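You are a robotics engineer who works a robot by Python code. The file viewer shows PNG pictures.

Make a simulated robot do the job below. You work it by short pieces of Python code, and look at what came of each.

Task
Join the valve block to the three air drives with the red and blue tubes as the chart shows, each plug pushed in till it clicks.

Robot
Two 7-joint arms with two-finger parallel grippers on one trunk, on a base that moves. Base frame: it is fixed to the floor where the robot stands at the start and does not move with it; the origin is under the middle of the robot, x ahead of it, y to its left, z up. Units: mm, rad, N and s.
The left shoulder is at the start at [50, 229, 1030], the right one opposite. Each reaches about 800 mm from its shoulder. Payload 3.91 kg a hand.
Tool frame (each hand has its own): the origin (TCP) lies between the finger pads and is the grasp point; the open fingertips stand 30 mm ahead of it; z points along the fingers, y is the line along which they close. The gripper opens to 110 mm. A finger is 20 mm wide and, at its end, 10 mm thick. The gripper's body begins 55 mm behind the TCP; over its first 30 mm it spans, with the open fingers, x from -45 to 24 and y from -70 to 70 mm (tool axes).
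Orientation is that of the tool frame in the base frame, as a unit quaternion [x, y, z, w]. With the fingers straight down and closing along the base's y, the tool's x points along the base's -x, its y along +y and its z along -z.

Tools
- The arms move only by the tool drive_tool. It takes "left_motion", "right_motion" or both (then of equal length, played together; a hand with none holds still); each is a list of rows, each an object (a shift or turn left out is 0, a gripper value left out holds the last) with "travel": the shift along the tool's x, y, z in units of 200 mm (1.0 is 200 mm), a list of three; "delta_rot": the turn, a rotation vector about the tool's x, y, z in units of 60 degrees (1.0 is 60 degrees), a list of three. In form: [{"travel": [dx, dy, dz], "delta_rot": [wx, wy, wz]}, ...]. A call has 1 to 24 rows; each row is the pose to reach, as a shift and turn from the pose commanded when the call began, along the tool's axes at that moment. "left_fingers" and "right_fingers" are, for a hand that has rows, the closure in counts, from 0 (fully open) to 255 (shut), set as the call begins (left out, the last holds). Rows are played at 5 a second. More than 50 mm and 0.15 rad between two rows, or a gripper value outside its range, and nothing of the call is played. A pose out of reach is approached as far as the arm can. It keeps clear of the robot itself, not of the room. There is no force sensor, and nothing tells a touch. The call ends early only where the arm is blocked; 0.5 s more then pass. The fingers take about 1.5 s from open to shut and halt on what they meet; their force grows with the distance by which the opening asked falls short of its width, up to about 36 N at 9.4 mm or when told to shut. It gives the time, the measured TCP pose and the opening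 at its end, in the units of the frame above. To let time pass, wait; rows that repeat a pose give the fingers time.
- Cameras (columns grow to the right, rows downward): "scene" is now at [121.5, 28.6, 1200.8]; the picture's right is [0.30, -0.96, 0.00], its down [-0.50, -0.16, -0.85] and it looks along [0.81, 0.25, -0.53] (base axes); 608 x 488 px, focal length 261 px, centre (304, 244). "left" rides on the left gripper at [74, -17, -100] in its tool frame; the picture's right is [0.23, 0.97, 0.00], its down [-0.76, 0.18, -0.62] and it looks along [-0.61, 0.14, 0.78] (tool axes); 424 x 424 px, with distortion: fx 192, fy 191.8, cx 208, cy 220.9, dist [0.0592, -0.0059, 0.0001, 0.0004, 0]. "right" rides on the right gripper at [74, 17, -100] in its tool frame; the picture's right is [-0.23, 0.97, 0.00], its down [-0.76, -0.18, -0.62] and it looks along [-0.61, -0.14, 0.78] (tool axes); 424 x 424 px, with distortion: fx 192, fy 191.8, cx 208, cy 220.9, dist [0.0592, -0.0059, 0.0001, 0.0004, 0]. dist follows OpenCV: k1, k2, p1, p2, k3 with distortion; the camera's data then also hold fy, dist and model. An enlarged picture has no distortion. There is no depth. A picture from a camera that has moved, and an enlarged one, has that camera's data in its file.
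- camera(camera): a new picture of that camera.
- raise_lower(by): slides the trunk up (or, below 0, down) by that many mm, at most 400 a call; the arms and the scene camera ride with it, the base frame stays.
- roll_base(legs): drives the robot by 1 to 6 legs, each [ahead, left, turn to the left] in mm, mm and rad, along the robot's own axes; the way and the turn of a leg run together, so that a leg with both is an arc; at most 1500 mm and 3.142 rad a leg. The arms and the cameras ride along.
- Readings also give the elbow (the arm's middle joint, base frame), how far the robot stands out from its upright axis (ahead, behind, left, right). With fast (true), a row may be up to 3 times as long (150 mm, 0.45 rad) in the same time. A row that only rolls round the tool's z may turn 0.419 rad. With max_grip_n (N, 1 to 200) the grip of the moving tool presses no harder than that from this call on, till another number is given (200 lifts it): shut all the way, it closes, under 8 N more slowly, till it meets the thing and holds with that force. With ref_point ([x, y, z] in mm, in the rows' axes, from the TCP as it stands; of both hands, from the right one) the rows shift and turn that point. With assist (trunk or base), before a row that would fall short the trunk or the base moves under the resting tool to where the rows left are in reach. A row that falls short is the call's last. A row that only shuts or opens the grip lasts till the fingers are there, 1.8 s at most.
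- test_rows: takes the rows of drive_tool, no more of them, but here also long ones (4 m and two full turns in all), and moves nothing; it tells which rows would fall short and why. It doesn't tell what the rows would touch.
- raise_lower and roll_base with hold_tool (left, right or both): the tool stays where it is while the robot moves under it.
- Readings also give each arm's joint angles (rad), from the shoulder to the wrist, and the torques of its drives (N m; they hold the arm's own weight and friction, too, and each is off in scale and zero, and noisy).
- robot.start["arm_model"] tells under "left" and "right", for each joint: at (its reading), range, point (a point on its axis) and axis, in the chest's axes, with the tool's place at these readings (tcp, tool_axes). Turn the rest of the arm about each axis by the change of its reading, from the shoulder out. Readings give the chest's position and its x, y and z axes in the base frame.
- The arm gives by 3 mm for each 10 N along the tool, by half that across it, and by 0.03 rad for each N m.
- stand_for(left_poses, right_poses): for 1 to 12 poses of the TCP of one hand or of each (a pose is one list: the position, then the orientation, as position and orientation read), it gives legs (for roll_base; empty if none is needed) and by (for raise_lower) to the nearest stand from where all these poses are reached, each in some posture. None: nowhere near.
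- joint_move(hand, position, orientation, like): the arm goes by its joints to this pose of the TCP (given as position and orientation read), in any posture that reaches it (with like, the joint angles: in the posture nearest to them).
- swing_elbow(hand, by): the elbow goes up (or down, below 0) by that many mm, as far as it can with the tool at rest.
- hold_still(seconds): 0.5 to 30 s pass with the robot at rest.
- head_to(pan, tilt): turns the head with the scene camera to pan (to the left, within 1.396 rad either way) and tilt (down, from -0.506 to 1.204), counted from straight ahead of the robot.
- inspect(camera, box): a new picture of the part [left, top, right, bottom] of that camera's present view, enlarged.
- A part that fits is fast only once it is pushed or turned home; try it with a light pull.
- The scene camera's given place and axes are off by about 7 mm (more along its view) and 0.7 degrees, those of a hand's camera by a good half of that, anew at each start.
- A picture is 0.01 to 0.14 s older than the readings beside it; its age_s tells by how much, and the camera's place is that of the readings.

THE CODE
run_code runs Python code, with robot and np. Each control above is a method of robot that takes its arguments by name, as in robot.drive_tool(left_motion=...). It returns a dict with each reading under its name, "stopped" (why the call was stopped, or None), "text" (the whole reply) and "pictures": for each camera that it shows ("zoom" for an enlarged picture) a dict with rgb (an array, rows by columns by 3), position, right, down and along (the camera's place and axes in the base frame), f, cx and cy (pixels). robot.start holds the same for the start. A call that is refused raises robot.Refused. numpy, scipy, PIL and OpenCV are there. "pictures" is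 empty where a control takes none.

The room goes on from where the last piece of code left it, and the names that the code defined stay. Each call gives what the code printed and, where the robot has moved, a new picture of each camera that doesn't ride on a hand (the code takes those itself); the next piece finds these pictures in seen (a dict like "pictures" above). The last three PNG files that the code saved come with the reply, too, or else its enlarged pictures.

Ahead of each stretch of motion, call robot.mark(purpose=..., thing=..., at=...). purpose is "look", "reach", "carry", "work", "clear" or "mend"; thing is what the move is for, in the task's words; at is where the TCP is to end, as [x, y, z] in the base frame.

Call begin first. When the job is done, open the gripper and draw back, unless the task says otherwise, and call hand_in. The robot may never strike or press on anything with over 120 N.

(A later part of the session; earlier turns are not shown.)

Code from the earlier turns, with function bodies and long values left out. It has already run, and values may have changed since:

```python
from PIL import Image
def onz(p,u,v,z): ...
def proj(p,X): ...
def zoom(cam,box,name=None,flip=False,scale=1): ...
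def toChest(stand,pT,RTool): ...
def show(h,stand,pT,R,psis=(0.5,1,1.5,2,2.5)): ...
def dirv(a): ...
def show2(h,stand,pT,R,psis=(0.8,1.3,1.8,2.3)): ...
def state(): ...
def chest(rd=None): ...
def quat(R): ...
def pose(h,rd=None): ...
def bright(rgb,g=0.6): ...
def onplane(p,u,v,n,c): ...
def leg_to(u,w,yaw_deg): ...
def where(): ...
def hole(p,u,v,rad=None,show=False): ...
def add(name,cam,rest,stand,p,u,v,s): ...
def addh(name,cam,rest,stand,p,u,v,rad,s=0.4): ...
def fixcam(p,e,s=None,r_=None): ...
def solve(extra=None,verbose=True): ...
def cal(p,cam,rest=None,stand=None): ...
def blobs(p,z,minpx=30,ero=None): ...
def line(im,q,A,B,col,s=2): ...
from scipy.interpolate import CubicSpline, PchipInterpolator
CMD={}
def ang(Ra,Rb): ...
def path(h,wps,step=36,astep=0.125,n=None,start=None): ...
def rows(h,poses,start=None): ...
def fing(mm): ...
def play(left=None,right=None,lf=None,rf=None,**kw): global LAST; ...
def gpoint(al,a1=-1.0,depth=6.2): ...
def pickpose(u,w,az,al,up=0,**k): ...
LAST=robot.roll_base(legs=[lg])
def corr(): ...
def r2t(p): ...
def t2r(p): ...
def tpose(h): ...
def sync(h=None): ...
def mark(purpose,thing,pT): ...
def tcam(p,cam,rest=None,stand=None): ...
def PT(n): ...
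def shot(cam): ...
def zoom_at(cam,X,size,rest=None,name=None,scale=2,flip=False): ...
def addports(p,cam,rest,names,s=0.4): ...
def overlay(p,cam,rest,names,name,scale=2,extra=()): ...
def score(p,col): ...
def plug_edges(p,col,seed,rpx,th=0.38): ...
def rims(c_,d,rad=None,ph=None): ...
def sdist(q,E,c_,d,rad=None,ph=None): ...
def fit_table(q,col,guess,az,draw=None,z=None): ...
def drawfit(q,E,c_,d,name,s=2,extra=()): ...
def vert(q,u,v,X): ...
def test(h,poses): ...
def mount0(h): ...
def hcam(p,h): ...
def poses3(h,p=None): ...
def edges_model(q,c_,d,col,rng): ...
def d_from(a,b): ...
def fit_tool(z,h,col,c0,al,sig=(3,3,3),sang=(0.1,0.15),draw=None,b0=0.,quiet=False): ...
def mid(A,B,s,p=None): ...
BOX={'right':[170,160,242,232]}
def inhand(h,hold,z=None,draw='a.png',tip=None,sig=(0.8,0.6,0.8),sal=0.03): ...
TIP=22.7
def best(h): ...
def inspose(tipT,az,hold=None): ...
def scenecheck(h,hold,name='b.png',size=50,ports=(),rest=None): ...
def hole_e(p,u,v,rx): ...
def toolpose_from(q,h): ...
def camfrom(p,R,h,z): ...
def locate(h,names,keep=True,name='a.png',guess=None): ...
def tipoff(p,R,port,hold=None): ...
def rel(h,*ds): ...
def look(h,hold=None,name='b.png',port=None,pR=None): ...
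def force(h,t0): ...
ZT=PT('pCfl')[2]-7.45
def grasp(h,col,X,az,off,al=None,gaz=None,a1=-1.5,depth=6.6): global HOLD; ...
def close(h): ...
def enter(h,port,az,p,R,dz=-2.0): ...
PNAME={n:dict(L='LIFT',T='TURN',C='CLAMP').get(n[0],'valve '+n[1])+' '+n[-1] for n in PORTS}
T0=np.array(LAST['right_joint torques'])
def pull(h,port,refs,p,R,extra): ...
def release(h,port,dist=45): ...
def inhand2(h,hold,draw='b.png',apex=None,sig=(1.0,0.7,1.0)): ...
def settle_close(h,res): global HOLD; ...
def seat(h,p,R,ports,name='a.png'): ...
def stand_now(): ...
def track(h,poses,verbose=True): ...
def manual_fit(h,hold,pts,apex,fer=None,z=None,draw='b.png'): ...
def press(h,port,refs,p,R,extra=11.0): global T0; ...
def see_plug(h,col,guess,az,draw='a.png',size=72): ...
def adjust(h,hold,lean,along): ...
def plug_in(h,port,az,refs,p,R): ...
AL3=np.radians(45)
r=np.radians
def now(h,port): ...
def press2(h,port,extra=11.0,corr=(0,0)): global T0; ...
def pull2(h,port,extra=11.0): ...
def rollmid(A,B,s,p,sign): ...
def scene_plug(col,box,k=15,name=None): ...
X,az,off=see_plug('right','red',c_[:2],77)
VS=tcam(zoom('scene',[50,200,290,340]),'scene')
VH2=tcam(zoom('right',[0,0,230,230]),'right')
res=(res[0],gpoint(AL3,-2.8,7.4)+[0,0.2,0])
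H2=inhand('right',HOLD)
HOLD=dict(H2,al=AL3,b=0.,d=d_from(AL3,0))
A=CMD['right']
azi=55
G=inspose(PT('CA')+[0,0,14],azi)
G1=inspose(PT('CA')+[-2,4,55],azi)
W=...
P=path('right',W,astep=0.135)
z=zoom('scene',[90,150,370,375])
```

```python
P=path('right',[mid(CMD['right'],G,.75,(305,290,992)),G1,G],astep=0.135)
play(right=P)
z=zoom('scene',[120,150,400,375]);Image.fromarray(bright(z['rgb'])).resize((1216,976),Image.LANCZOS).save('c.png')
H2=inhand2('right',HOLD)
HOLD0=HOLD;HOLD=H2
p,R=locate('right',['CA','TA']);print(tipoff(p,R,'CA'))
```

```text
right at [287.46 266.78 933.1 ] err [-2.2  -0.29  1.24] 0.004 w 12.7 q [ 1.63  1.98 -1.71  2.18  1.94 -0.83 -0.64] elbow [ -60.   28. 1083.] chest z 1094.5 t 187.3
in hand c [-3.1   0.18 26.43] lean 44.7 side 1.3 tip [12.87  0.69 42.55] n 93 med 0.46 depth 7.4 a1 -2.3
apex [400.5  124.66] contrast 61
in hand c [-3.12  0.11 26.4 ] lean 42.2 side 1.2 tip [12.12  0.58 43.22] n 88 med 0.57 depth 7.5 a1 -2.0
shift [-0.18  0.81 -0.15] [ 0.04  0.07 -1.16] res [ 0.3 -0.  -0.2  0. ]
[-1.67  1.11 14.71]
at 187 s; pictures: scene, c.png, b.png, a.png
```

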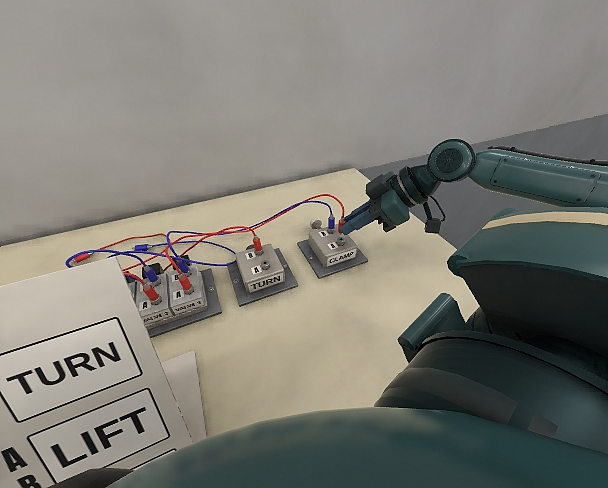

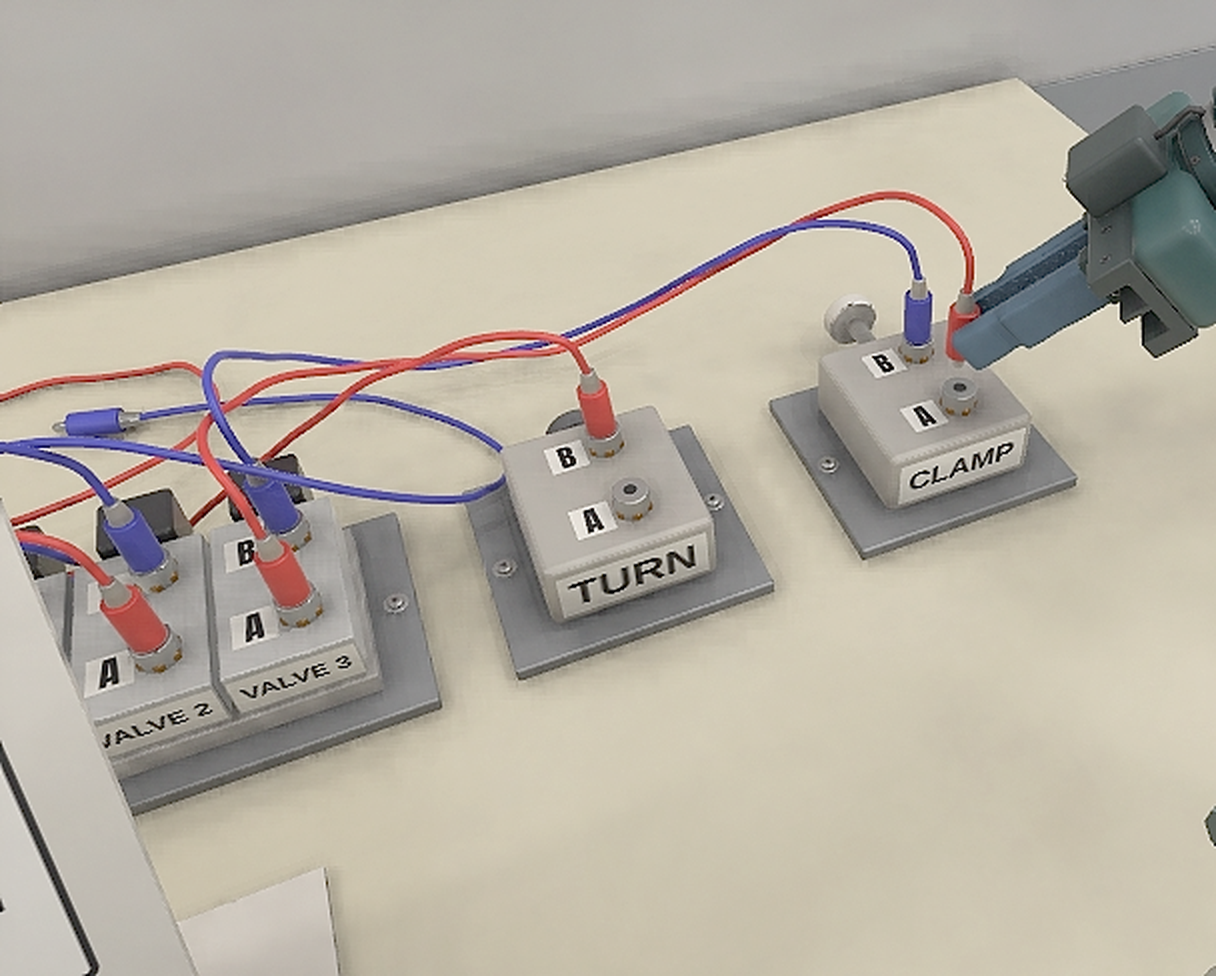

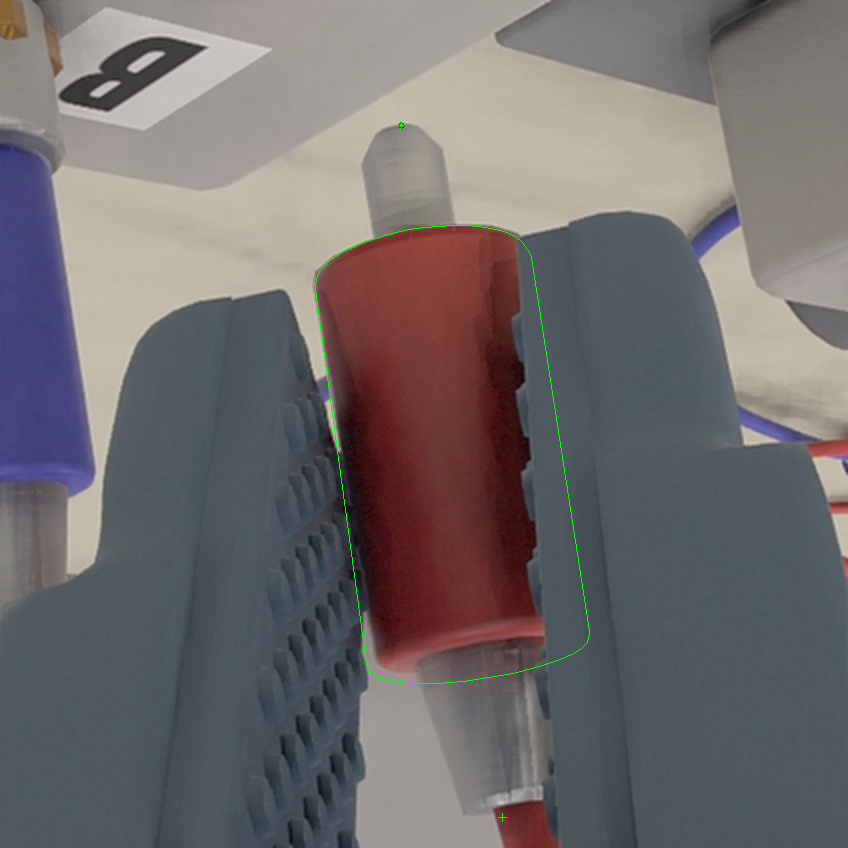

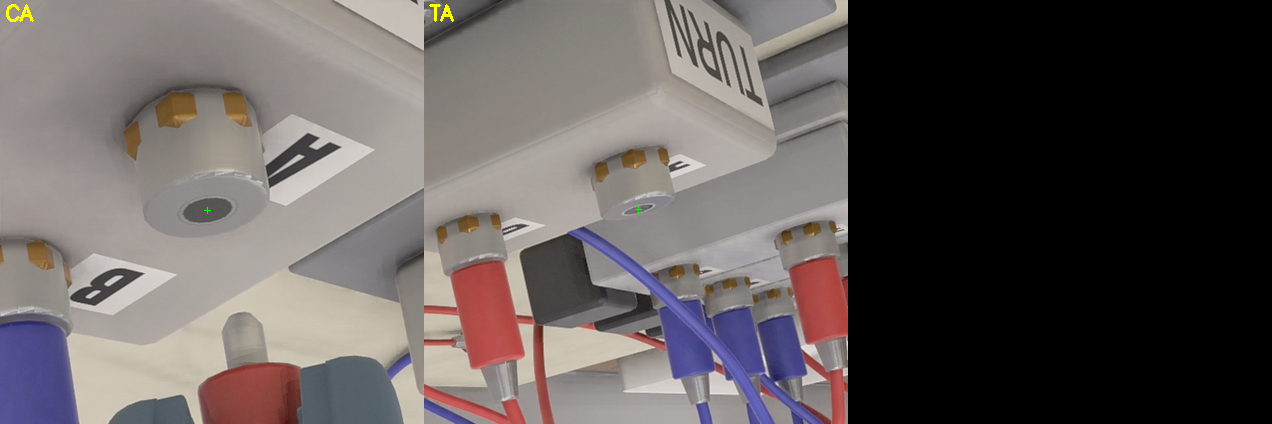

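```python
al=r(44.5);c=np.array([-3.5,0.25,26.9]);HOLD=dict(H2,c=c,al=al,b=r(0.3),d=d_from(al,r(0.3)));HOLD['tip']=c+TIP*HOLD['d']
print(tipoff(p,R,'CA'))
p,R=plug_in('right','CA',azi,['TA'],p,R)
```

```text
[-1.67  0.75 14.6 ]
right at [288.98 265.09 918.  ] err [-2.27 -1.64  2.58] 0.006 w 12.7 q [ 1.64  1.98 -1.77  2.18  1.91 -0.79 -0.66] elbow [ -57.   32. 1085.] chest z 1095.7 t 188.4
shift [-0.51  0.13 -0.22] [-0.23  0.14  0.61] res [ 0.1 -0.1]
mouth [-0.1  -0.66 -0.34]
right at [290.72 266.2  907.3 ] err [-0.6  -1.07 12.64] 0.033 w 12.8 q [ 1.63  1.98 -1.82  2.17  1.93 -0.73 -0.72] elbow [ -57.   32. 1085.] chest z 1094.2 t 189.5
TA rejected [12.54  1.81] [14.39  2.1 ]
pressed [  0.   0. -10.] F [-4.11 -2.01 21.47]
right at [290.72 267.1  906.4 ] err [-0.59 -0.16 -3.76] 0.004 w 12.8 q [ 1.62  1.97 -1.78  2.17  1.91 -0.76 -0.67] elbow [ -53.   28. 1085.] chest z 1093.9 t 190.1
shift [-0.21  0.19  0.69] [ 0.84 -0.01  0.26] res [0.1 0.1]
pulled [ 0.71  0.91 -9.61] F [ 0.53 -1.28 -7.  ]
at 190 s; pictures: scene, c.png, a.png, b.png
```

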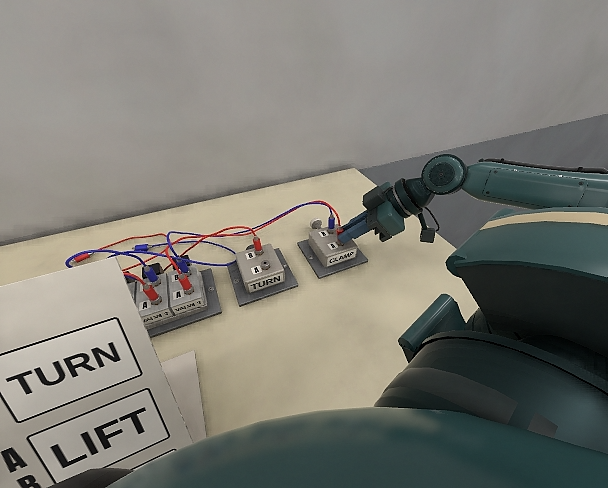

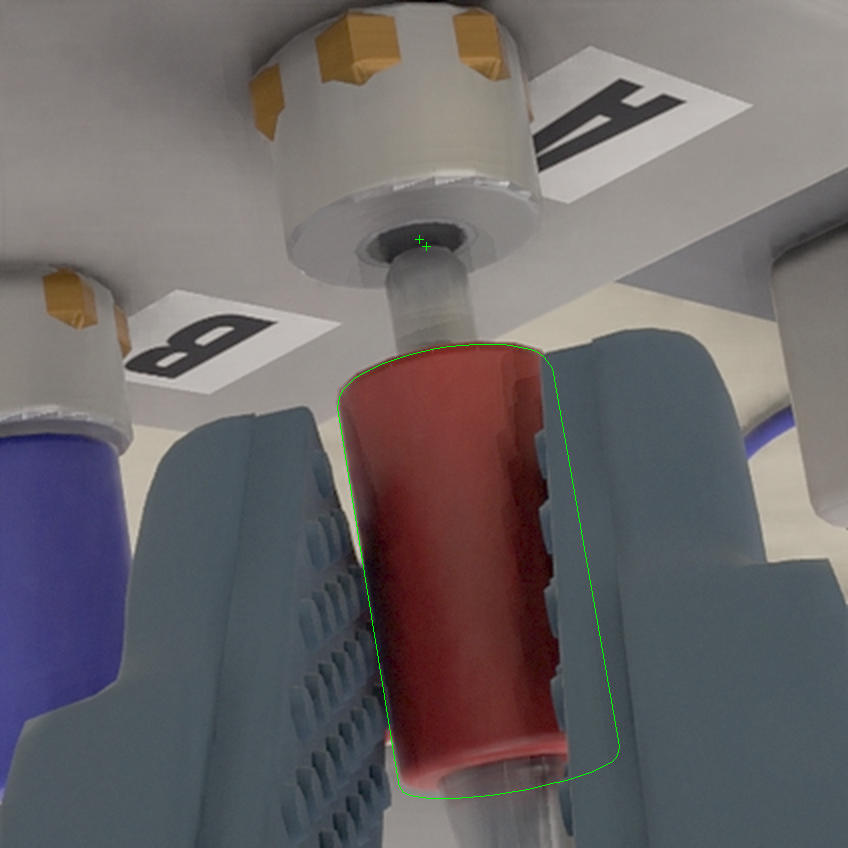

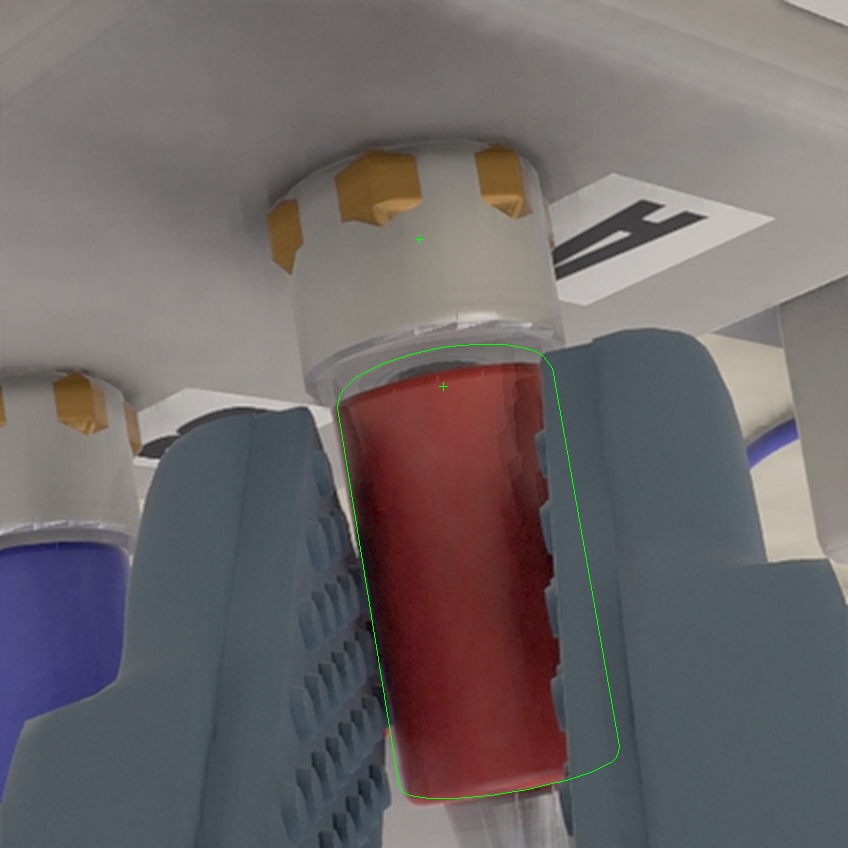

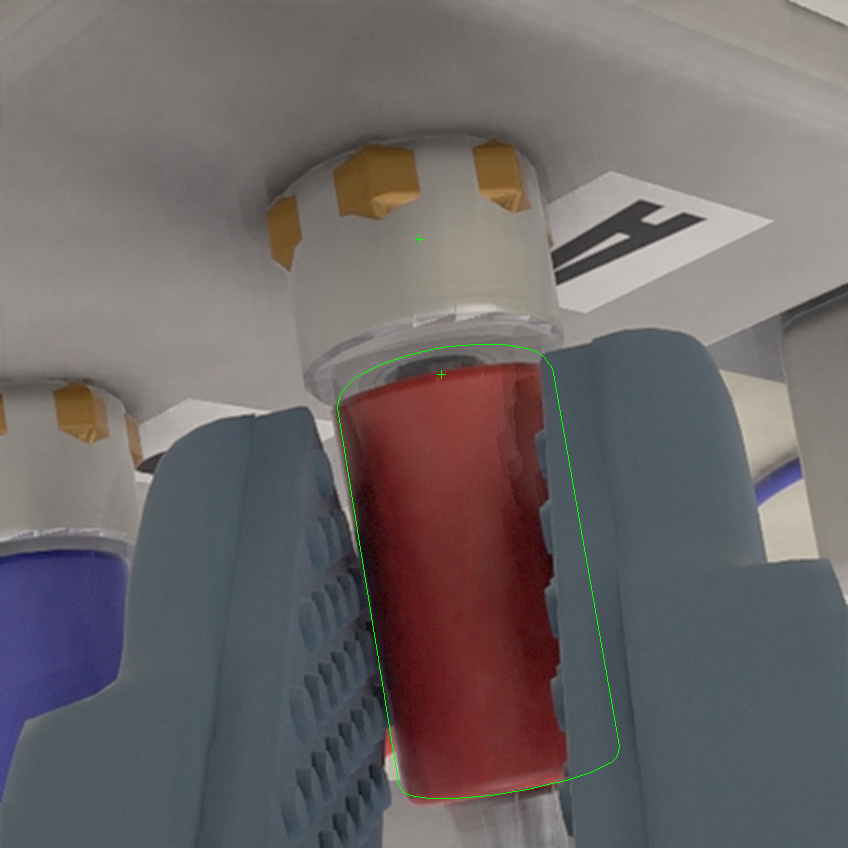

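```python
z=zoom_at('scene',PT('CA')+[10,0,15],56);Image.fromarray(bright(z['rgb'])).resize((1216,976),Image.LANCZOS).save('c.png')
z=zoom('right',BOX['right']);Image.fromarray(bright(z['rgb'])).resize((848,848),Image.LANCZOS).save('a.png')
K=inhand('right',dict(HOLD,al=r(55),c=np.array([-4.5,0.25,26])),draw='b.png',sig=(2,0.7,2),sal=0.2)
```

```text
in hand c [-4.08 -0.06 26.02] lean 54.3 side 0.1 tip [14.36 -0.03 39.26] n 58 med 0.24 depth 6.7 a1 -2.5
at 190 s; pictures: c.png, a.png, b.png
```

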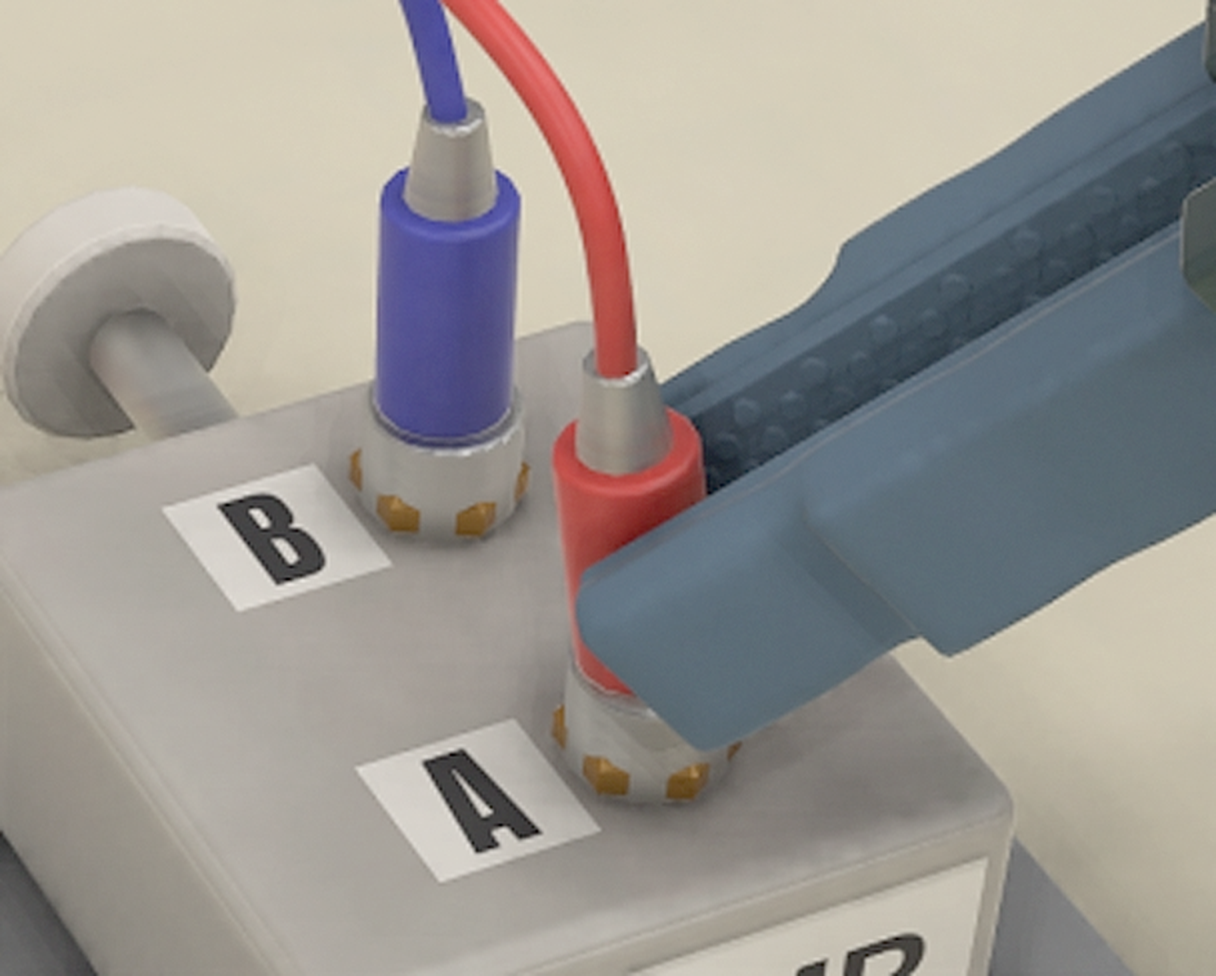

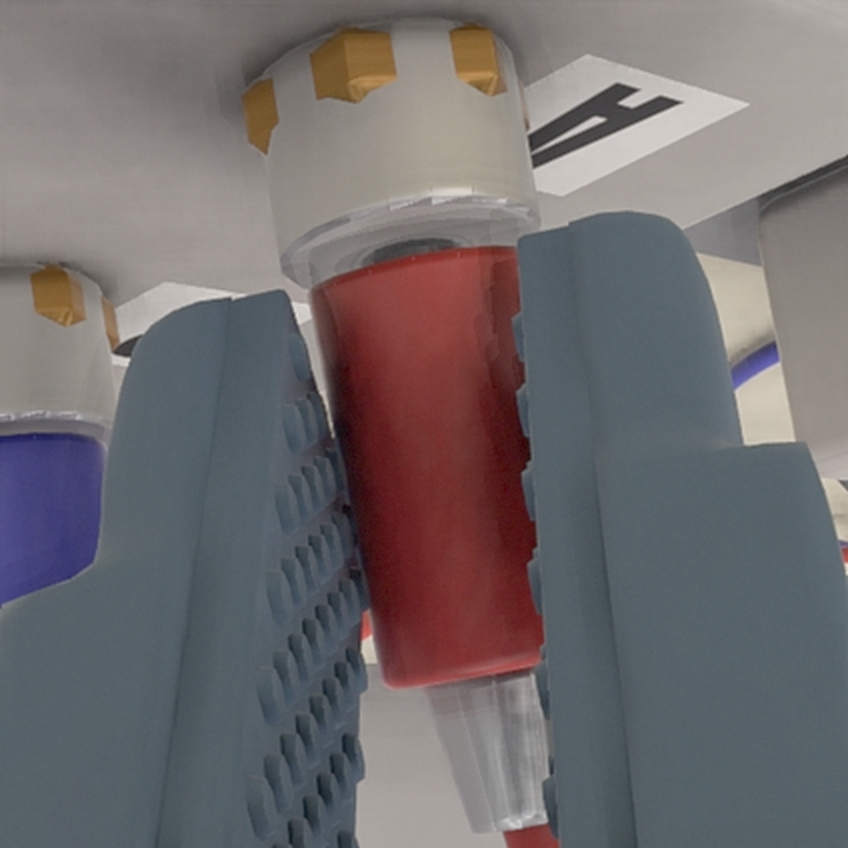

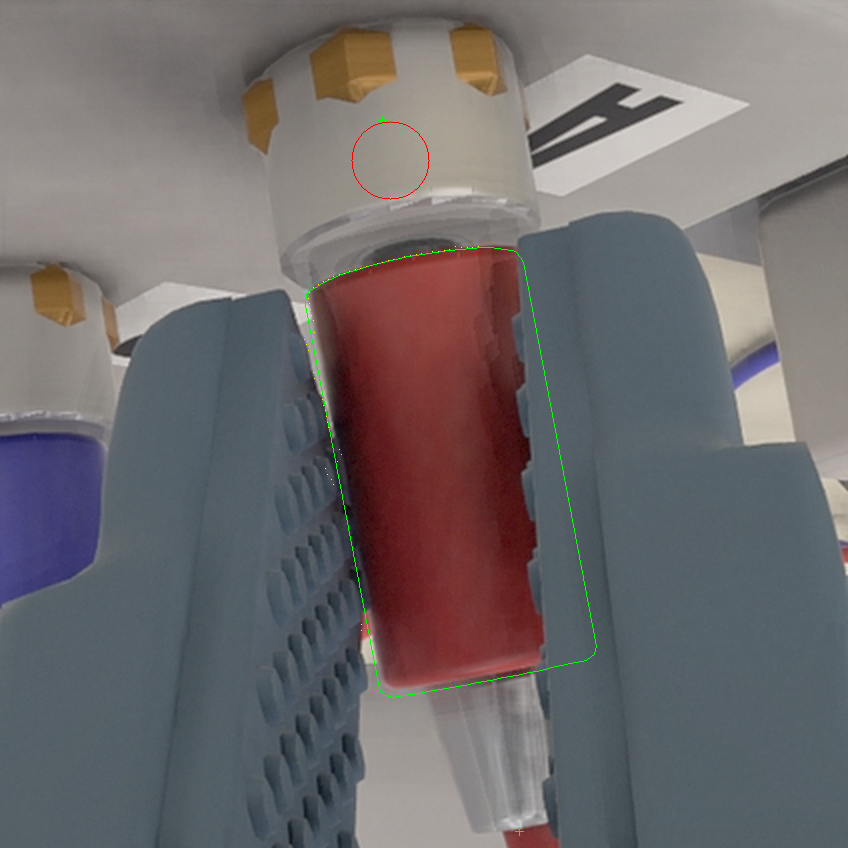

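```python
zs=zoom_at('scene',PT('CA')+[10,0,15],56);qs=tcam(zs,'scene')
hh=dirv(azi)
# shift of the scene picture from the blue plug
for n,pts in(('CB',[(448,118),(450,198),(447,412)]),('CA',[(616,367),(629,455),(650,672)])):
    print(n,[(proj(qs,PT(n)+[0,0,k])*2).round() for k in(36,26,0)],pts)
for t in(0,4,6,8,10):
    d=np.array([0,0,1.])*np.cos(r(t))+hh*np.sin(r(t));print(t,[(proj(qs,PT('CA')+[0,0,-4]+d*(k+4.5))*2).round() for k in(36,26,0)])
HK=K;print('tip',p+R@K['tip']-PT('CA'),'face',p+R@(K['c']+13*K['d'])-PT('CA'),'dir',R@K['d'])
K2=manual_fit('right',K,[(314,300),(322,360),(345,500),(366,600),(384,680),(340,275),(400,256),(450,248),(500,246),(420,685),(470,679),(520,670)],proj(hcam(z,'right'),K['tip'])*2,fer=(512,826),draw='b.png')
```

```text
CB [array([467., 119.]), array([460., 200.]), array([444., 401.])] [(448, 118), (450, 198), (447, 412)]
CA [array([689., 372.]), array([679., 454.]), array([654., 658.])] [(616, 367), (629, 455), (650, 672)]
0 [array([689., 368.]), array([679., 450.]), array([655., 654.])]
4 [array([659., 366.]), array([657., 448.]), array([651., 654.])]
6 [array([644., 365.]), array([646., 448.]), array([650., 654.])]
8 [array([629., 364.]), array([634., 447.]), array([648., 654.])]
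10 [array([614., 365.]), array([623., 447.]), array([647., 654.])]
tip [-1.31 -2.66 -8.25] face [-0.41 -1.29  1.31] dir [-0.09 -0.14 -0.99]
c [-4.83  0.   27.52] lean 52.2 side 0.2 depth 5.1 a1 -2.6 [-1.6  0.   2.2  0.5 -1.7 -0.4 -0.  -0.2  0.6 -1.4  0.6  0.8  1.6  0.4 -0.4  0.1  1.3  0.1]
at 190 s; pictures: b.png
```

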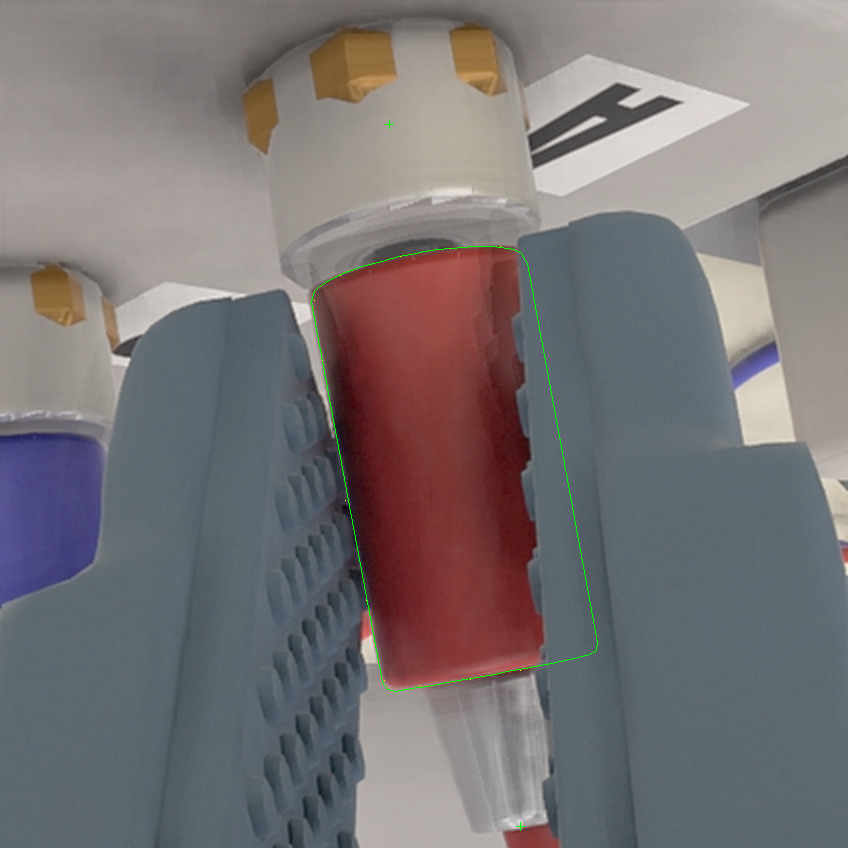

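```python
al=r(53.2);HOLD=dict(K2,al=al,b=0.,d=d_from(al,0));HOLD['c']=K2['c']*[1,0,1]+[0,0.15,0];HOLD['tip']=HOLD['c']+TIP*HOLD['d']
SH=p-best('right')[0]
print('tip',p+R@HOLD['tip']-PT('CA'),'face',p+R@(HOLD['c']+13*HOLD['d'])-PT('CA'),'c',p+R@HOLD['c']-PT('CA'),'tilt',np.degrees(np.arccos(-(R@HOLD['d'])[2])))
G=inspose(PT('CA')+[0,0,-10],azi);print(G[0]-p,G[0]-CMD['right'][0],p-CMD['right'][0],test('right',[G]))
```

```text
tip [-0.29 -0.89 -8.86] face [0.49 0.33 0.73] c [ 1.53  1.96 13.58] tilt 8.574318750593493
[-2.71 -3.77 -4.46] [-4.14 -3.5  -6.14] [-1.44  0.27 -1.68] True
at 190 s; pictures: scene
```

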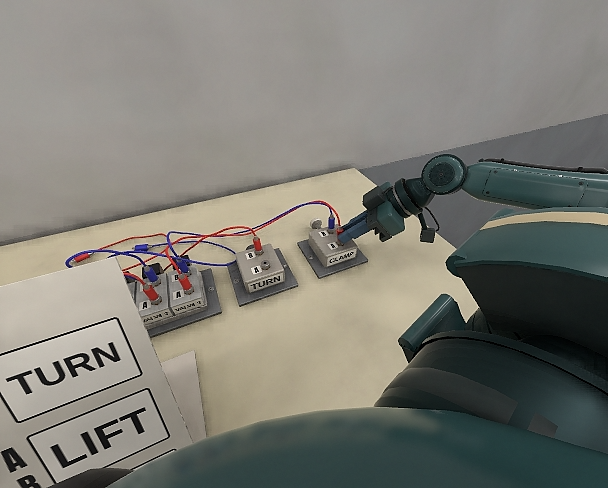

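```python
ep=np.array([-1.4,0.2,2.0]);eR=R@CMD['right'][1].T
Gc=(G[0]-ep,eR.T@G[1]);A=CMD['right']
mark('mend','plug of the red tube in CLAMP A (stand it upright and press home)',G[0])
play(right=[mid(A,Gc,.35),mid(A,Gc,.7),Gc,(Gc[0]-[0,0,3],Gc[1]),(Gc[0]-[0,0,7.5],Gc[1]),(Gc[0]-[0,0,11],Gc[1])])
print('F',force('right',T0))
p,R,o=now('right','CA');print(o);look('right',port='CA',pR=(p,R),name='a.png')
z=zoom_at('scene',PT('CA')+[10,0,15],56);Image.fromarray(bright(z['rgb'])).resize((1216,976),Image.LANCZOS).save('c.png')
```

```text
right at [287.56 262.54 904.3 ] err [-1.01 -1.02 13.27] 0.032 w 12.8 q [ 1.71  2.04 -1.96  2.14  2.12 -0.64 -0.97] elbow [ -76.   30. 1074.] chest z 1094.0 t 191.6
F [-5.88 -6.74 21.48]
[ 0.76 -0.21 -9.32]
at 192 s; pictures: scene, a.png, c.png
```

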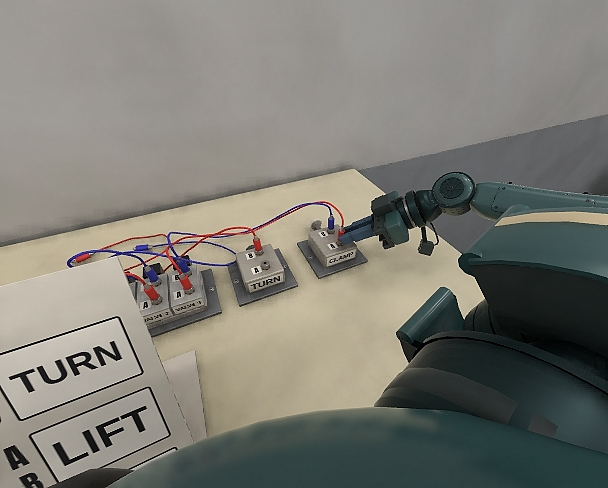

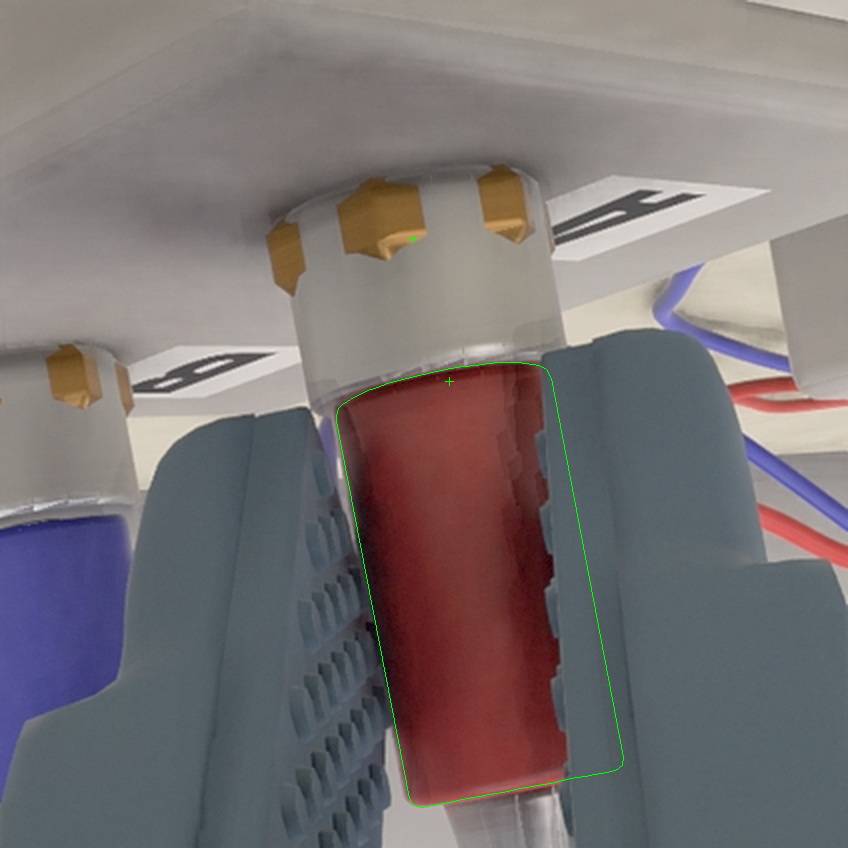

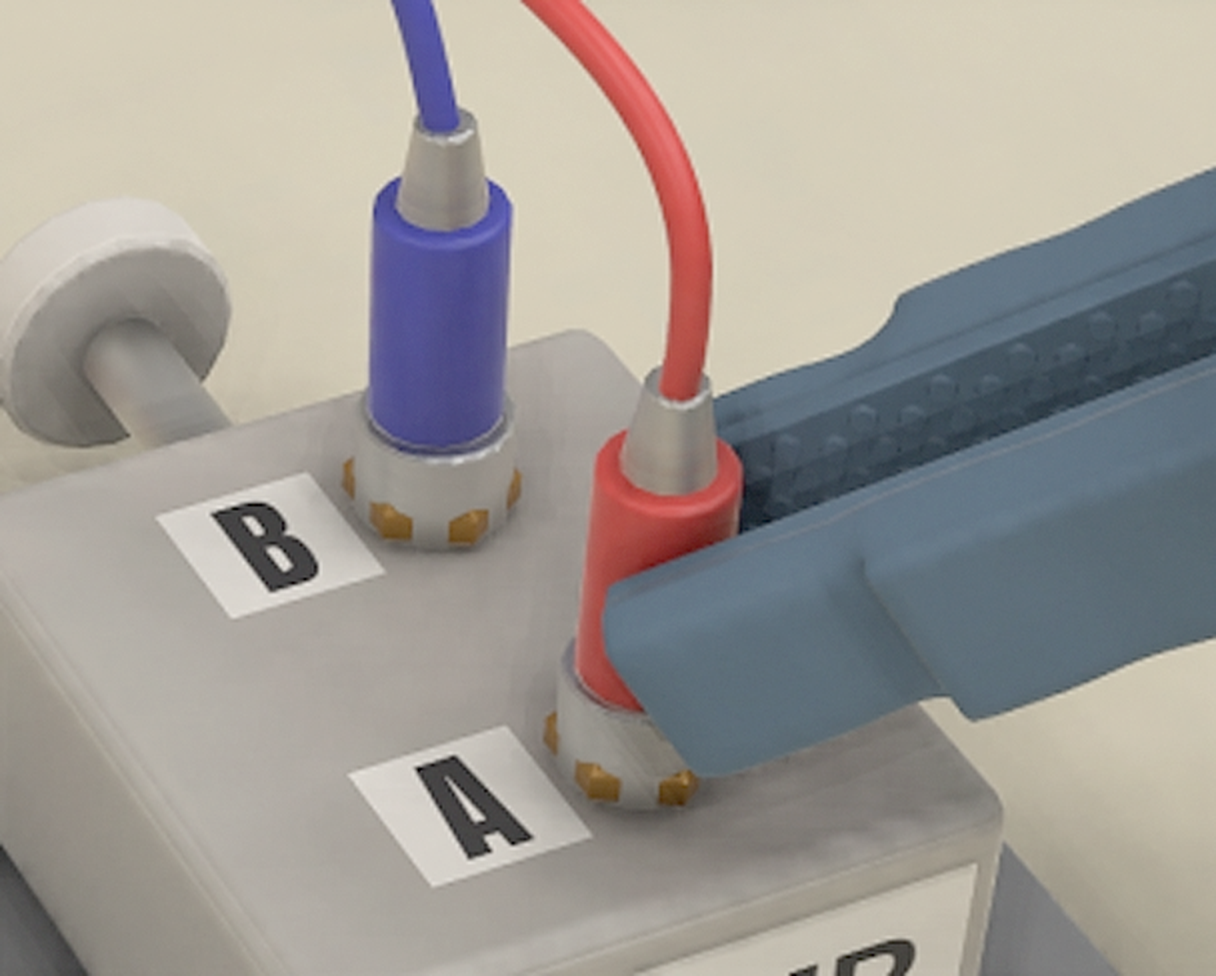

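```python
o=pull2('right','CA',extra=12.5)
def ridge(q,col):
    I=q['rgb'].astype(int);m=(I[...,2]-I[...,0]>35) if col=='blue' else (I[...,0]-I[...,1]>50)
    return m
Image.fromarray(bright(VH2['rgb'])).resize((848,848),Image.LANCZOS).save('a.png')
Image.fromarray(bright(VS['rgb'])).resize((1216,976),Image.LANCZOS).save('c.png')
```

```text
right at [286.85 262.43 904.5 ] err [-1.73 -1.14 -3.53] 0.010 w 12.8 q [ 1.68  2.02 -1.9   2.15  2.09 -0.68 -0.91] elbow [ -72.   33. 1077.] chest z 1093.9 t 192.5
pulled [-0.14 -0.35 -8.77] F [-3.01 -4.9  -9.55]
at 192 s; pictures: scene, b.png, a.png, c.png
```

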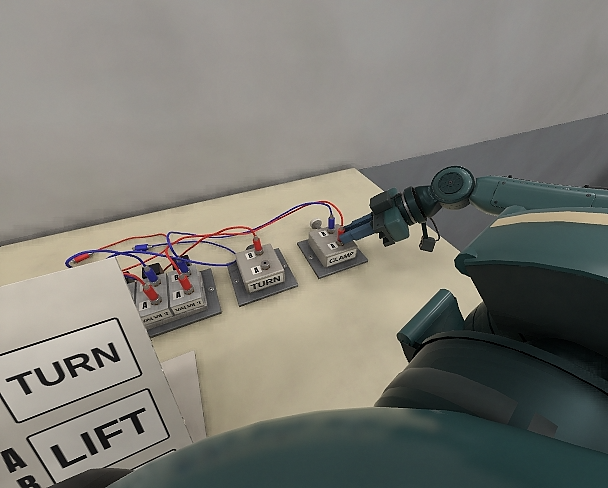

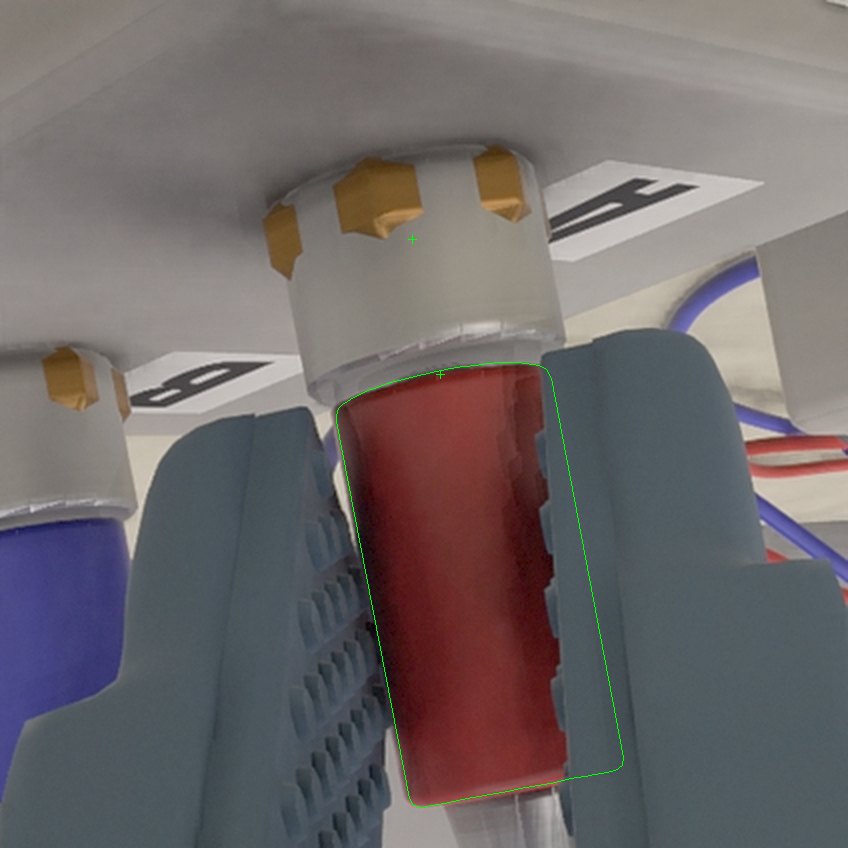

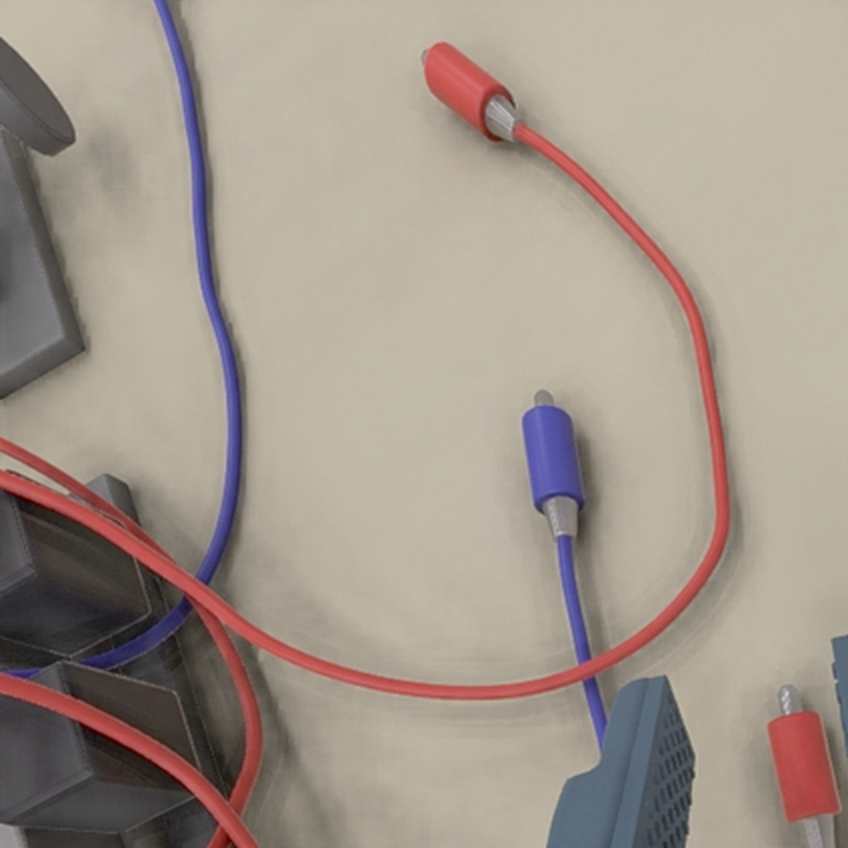

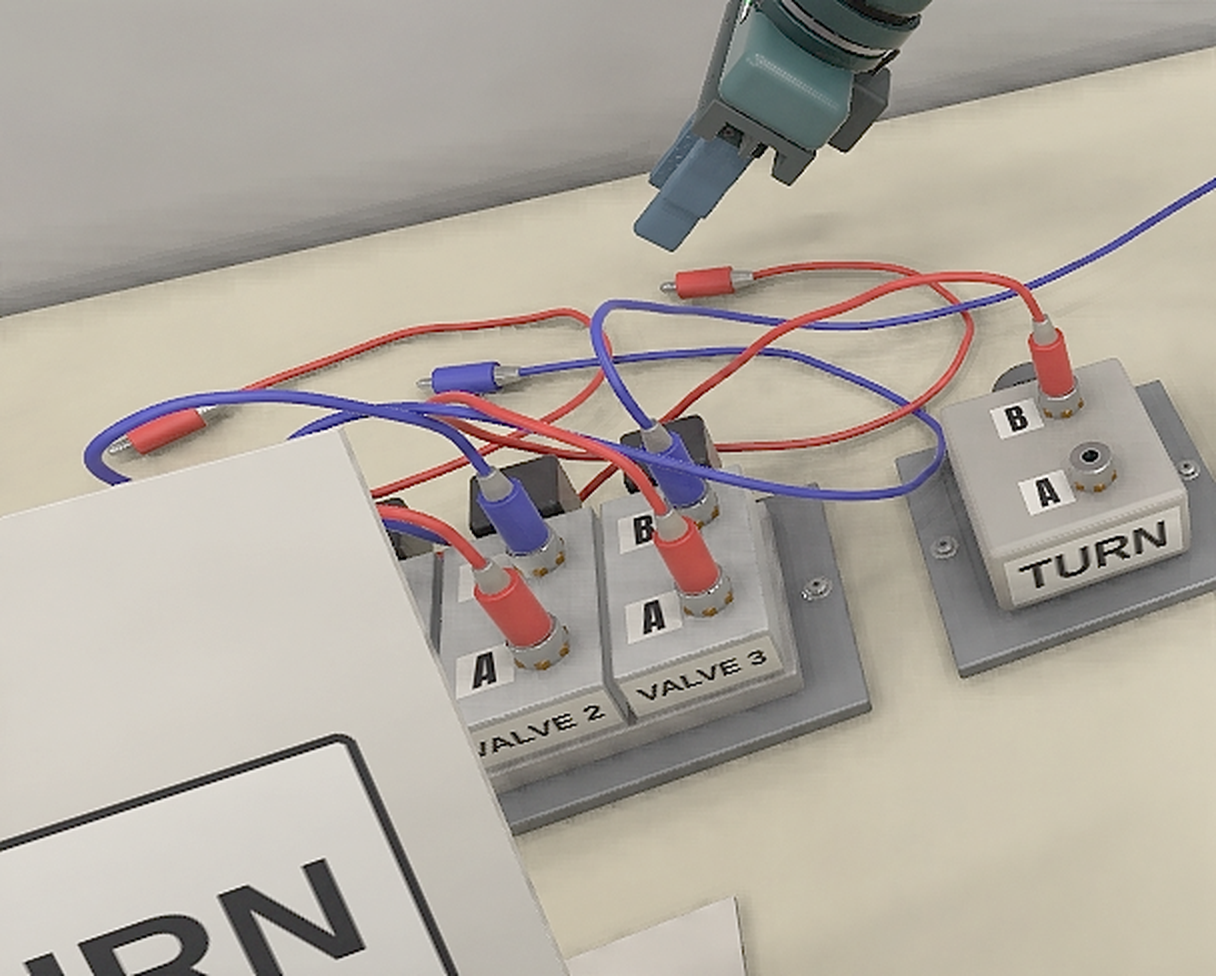

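```python
def curve3d(qa,pa,qb,pb):
    pb=np.array(pb,float)/2;s=np.r_[0,np.cumsum(np.linalg.norm(np.diff(pb,axis=0),axis=1))];cb=PchipInterpolator(s,pb)(np.linspace(0,s[-1],600));out=[]
    for u,v in pa:
        zz=np.arange(ZT,ZT+170,.5);X_=np.array([onz(qa,u/2,v/2,k) for k in zz]);d=np.linalg.norm(proj(qb,X_)[:,None]-cb[None],axis=2).min(1);i=d.argmin();out.append(X_[i]);print((u,v),X_[i].round(),'%.1f'%d[i])
    return np.array(out)
C2=curve3d(VH2,[(130,545),(250,635),(400,686),(500,692),(590,668),(660,625),(720,540),(715,420),(690,300),(600,195),(520,130)],VS,[(375,493),(450,465),(520,435),(590,395),(612,350),(595,320),(560,312),(500,320),(430,328),(340,355),(245,390),(215,408)])
for n,a,b in(('red2L',(424,55),(517,130)),('blue2L',(543,392),(564,535))):
    a=onz(VH2,a[0]/2,a[1]/2,ZT+7);b=onz(VH2,b[0]/2,b[1]/2,ZT+7);print(n,(a+b)/2,np.degrees(np.arctan2(*(a-b)[1::-1])),np.linalg.norm(a-b))
print([onz(VH2,u/2,v/2,ZT+2).round() for u,v in((205,575),(235,420),(205,250),(160,0))])
s=shot('left');Image.fromarray(bright(s['rgb'])).resize((848,848),Image.LANCZOS).save('a.png')
Image.fromarray(bright(VH2['rgb'][240:370,20:150])).resize((910,910),Image.BICUBIC).save('b.png')
```

```text
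(130, 545) [414. 703. 862.] 0.3
(250, 635) [460. 642. 893.] 0.3
(400, 686) [475. 629. 874.] 0.2
(500, 692) [480. 636. 836.] 0.1
(590, 668) [502. 636. 825.] 0.1
(660, 625) [525. 636. 830.] 0.2
(720, 540) [549. 652. 826.] 0.2
(715, 420) [561. 687. 823.] 0.2
(690, 300) [569. 724. 823.] 0.2
(600, 195) [559. 767. 826.] 0.1
(520, 130) [545. 799. 827.] 0.2
red2L [536.22 819.62 827.75] 111.71997964760996 45.02805426367043
blue2L [515.26 694.69 827.75] 76.31282817434044 43.9749467531294
[array([400., 720., 823.]), array([426., 763., 823.]), array([436., 826., 823.]), array([451., 927., 823.])]
at 192 s; pictures: a.png, b.png
```

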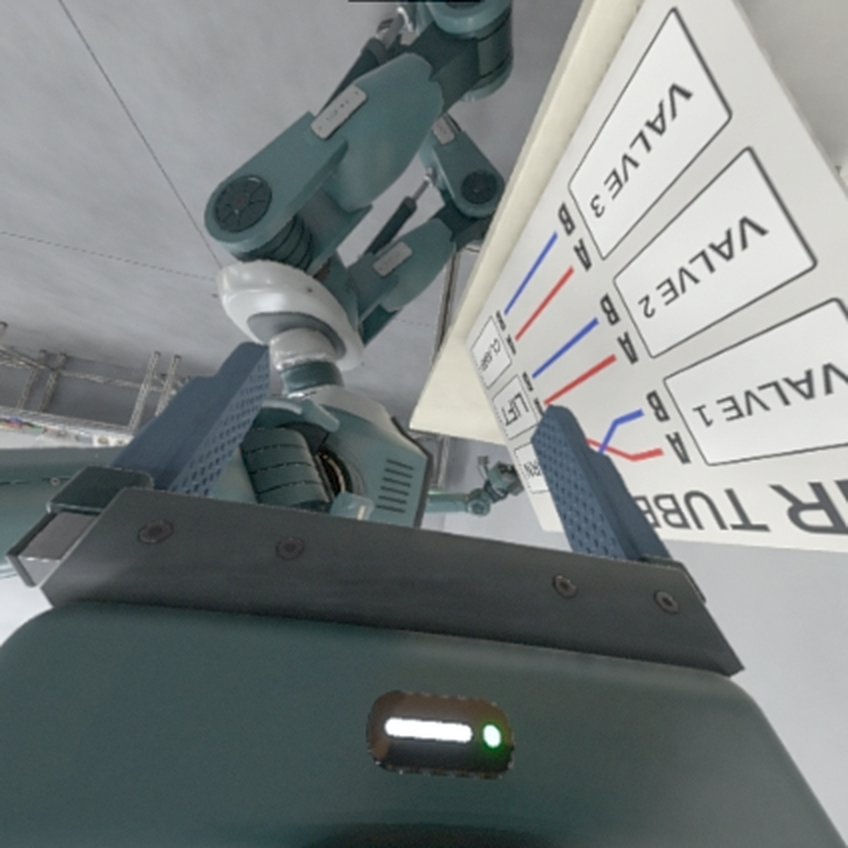

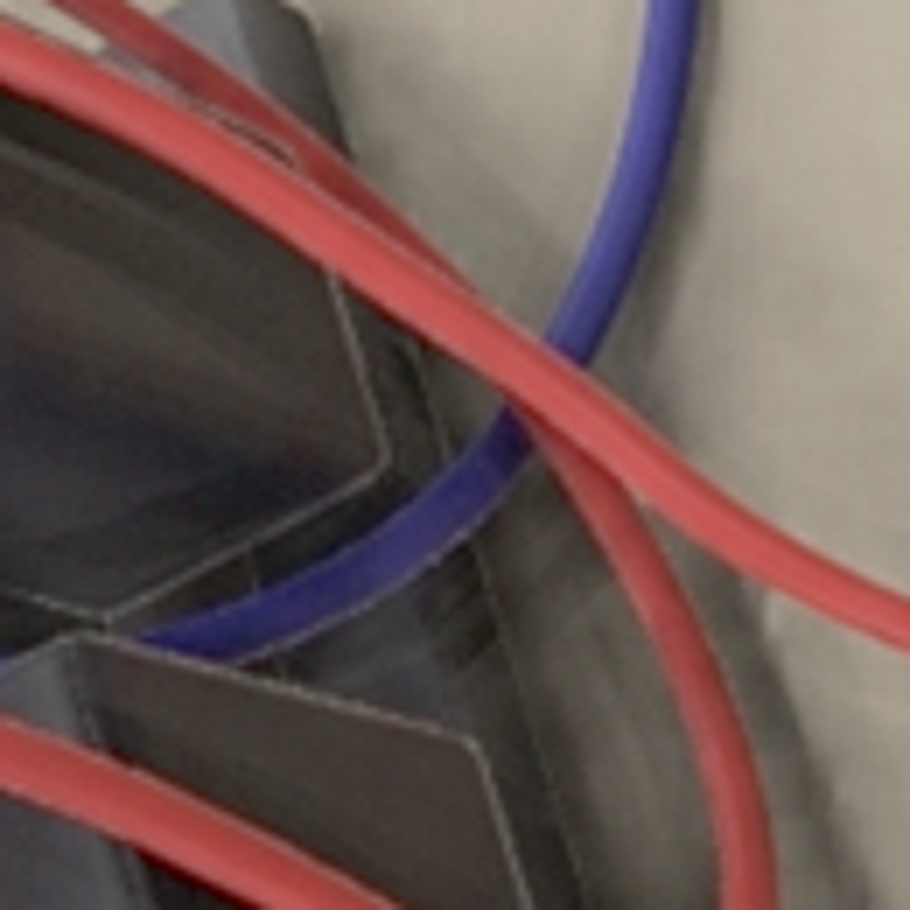

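```python
print(LAST['text'][:1500])
zl=zoom('left',[80,0,300,220]);Image.fromarray(bright(zl['rgb'])).resize((1060,1060),Image.LANCZOS).save('a.png')
ql=tcam(zl,'left');st=stand_now();print(st);print(toChest(st,ql['position'],np.eye(3))[0])
s=shot('right');Image.fromarray(bright(s['rgb'])).resize((848,848),Image.LANCZOS).save('b.png')
Image.fromarray(bright(robot.start['pictures']['scene']['rgb'])).resize((1216,976),Image.LANCZOS).save('c.png')
```

```text
time: 192.5
left_position: [357.1, 515.1, 1080.6]
left_orientation: [0.643, 0.687, -0.234, 0.247]
left_width: 109.6
left_joint angles: [0.974, 1.951, -0.75, 1.822, 2.543, -1.953, -1.726]
left_joint torques: [2.16, 6.06, 5.77, -1.42, 0.52, -0.08, -0.05]
left_elbow: [92.0, 496.5, 1165.7]
right_position: [801.2, -197.5, 904.5]
right_orientation: [-0.461, 0.769, 0.228, 0.38]
right_width: 12.8
right_joint angles: [1.679, 2.025, -1.902, 2.149, 2.089, -0.675, -0.908]
right_joint torques: [4.56, -3.9, 9.71, 3.14, 1.21, 1.5, 0.08]
right_elbow: [472.0, -467.4, 1077.4]
right joints allow a turn about the tool's z of: [4.538, -2.269]
trunk travel left (down, up): [-314.0, 189.0]
robot x, y, heading: [324.4, 30.0, 0.417]
stands out: [379.0, 295.0, 599.0, 575.0]
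chest position: [325.7, 30.4, 1093.9]
chest axes: [[0.9159, 0.4015, -0.0003], [-0.4015, 0.9159, 0.0007], [0.0006, -0.0005, 1.0]]
head pan, tilt: [-0.698, 0.75]
(np.float64(-158.46115148330935), np.float64(544.8105421752697), np.float64(0.29879952862918985), np.float64(1093.9))
[254.28 555.42  13.11]
at 192 s; pictures: a.png, b.png, c.png
```

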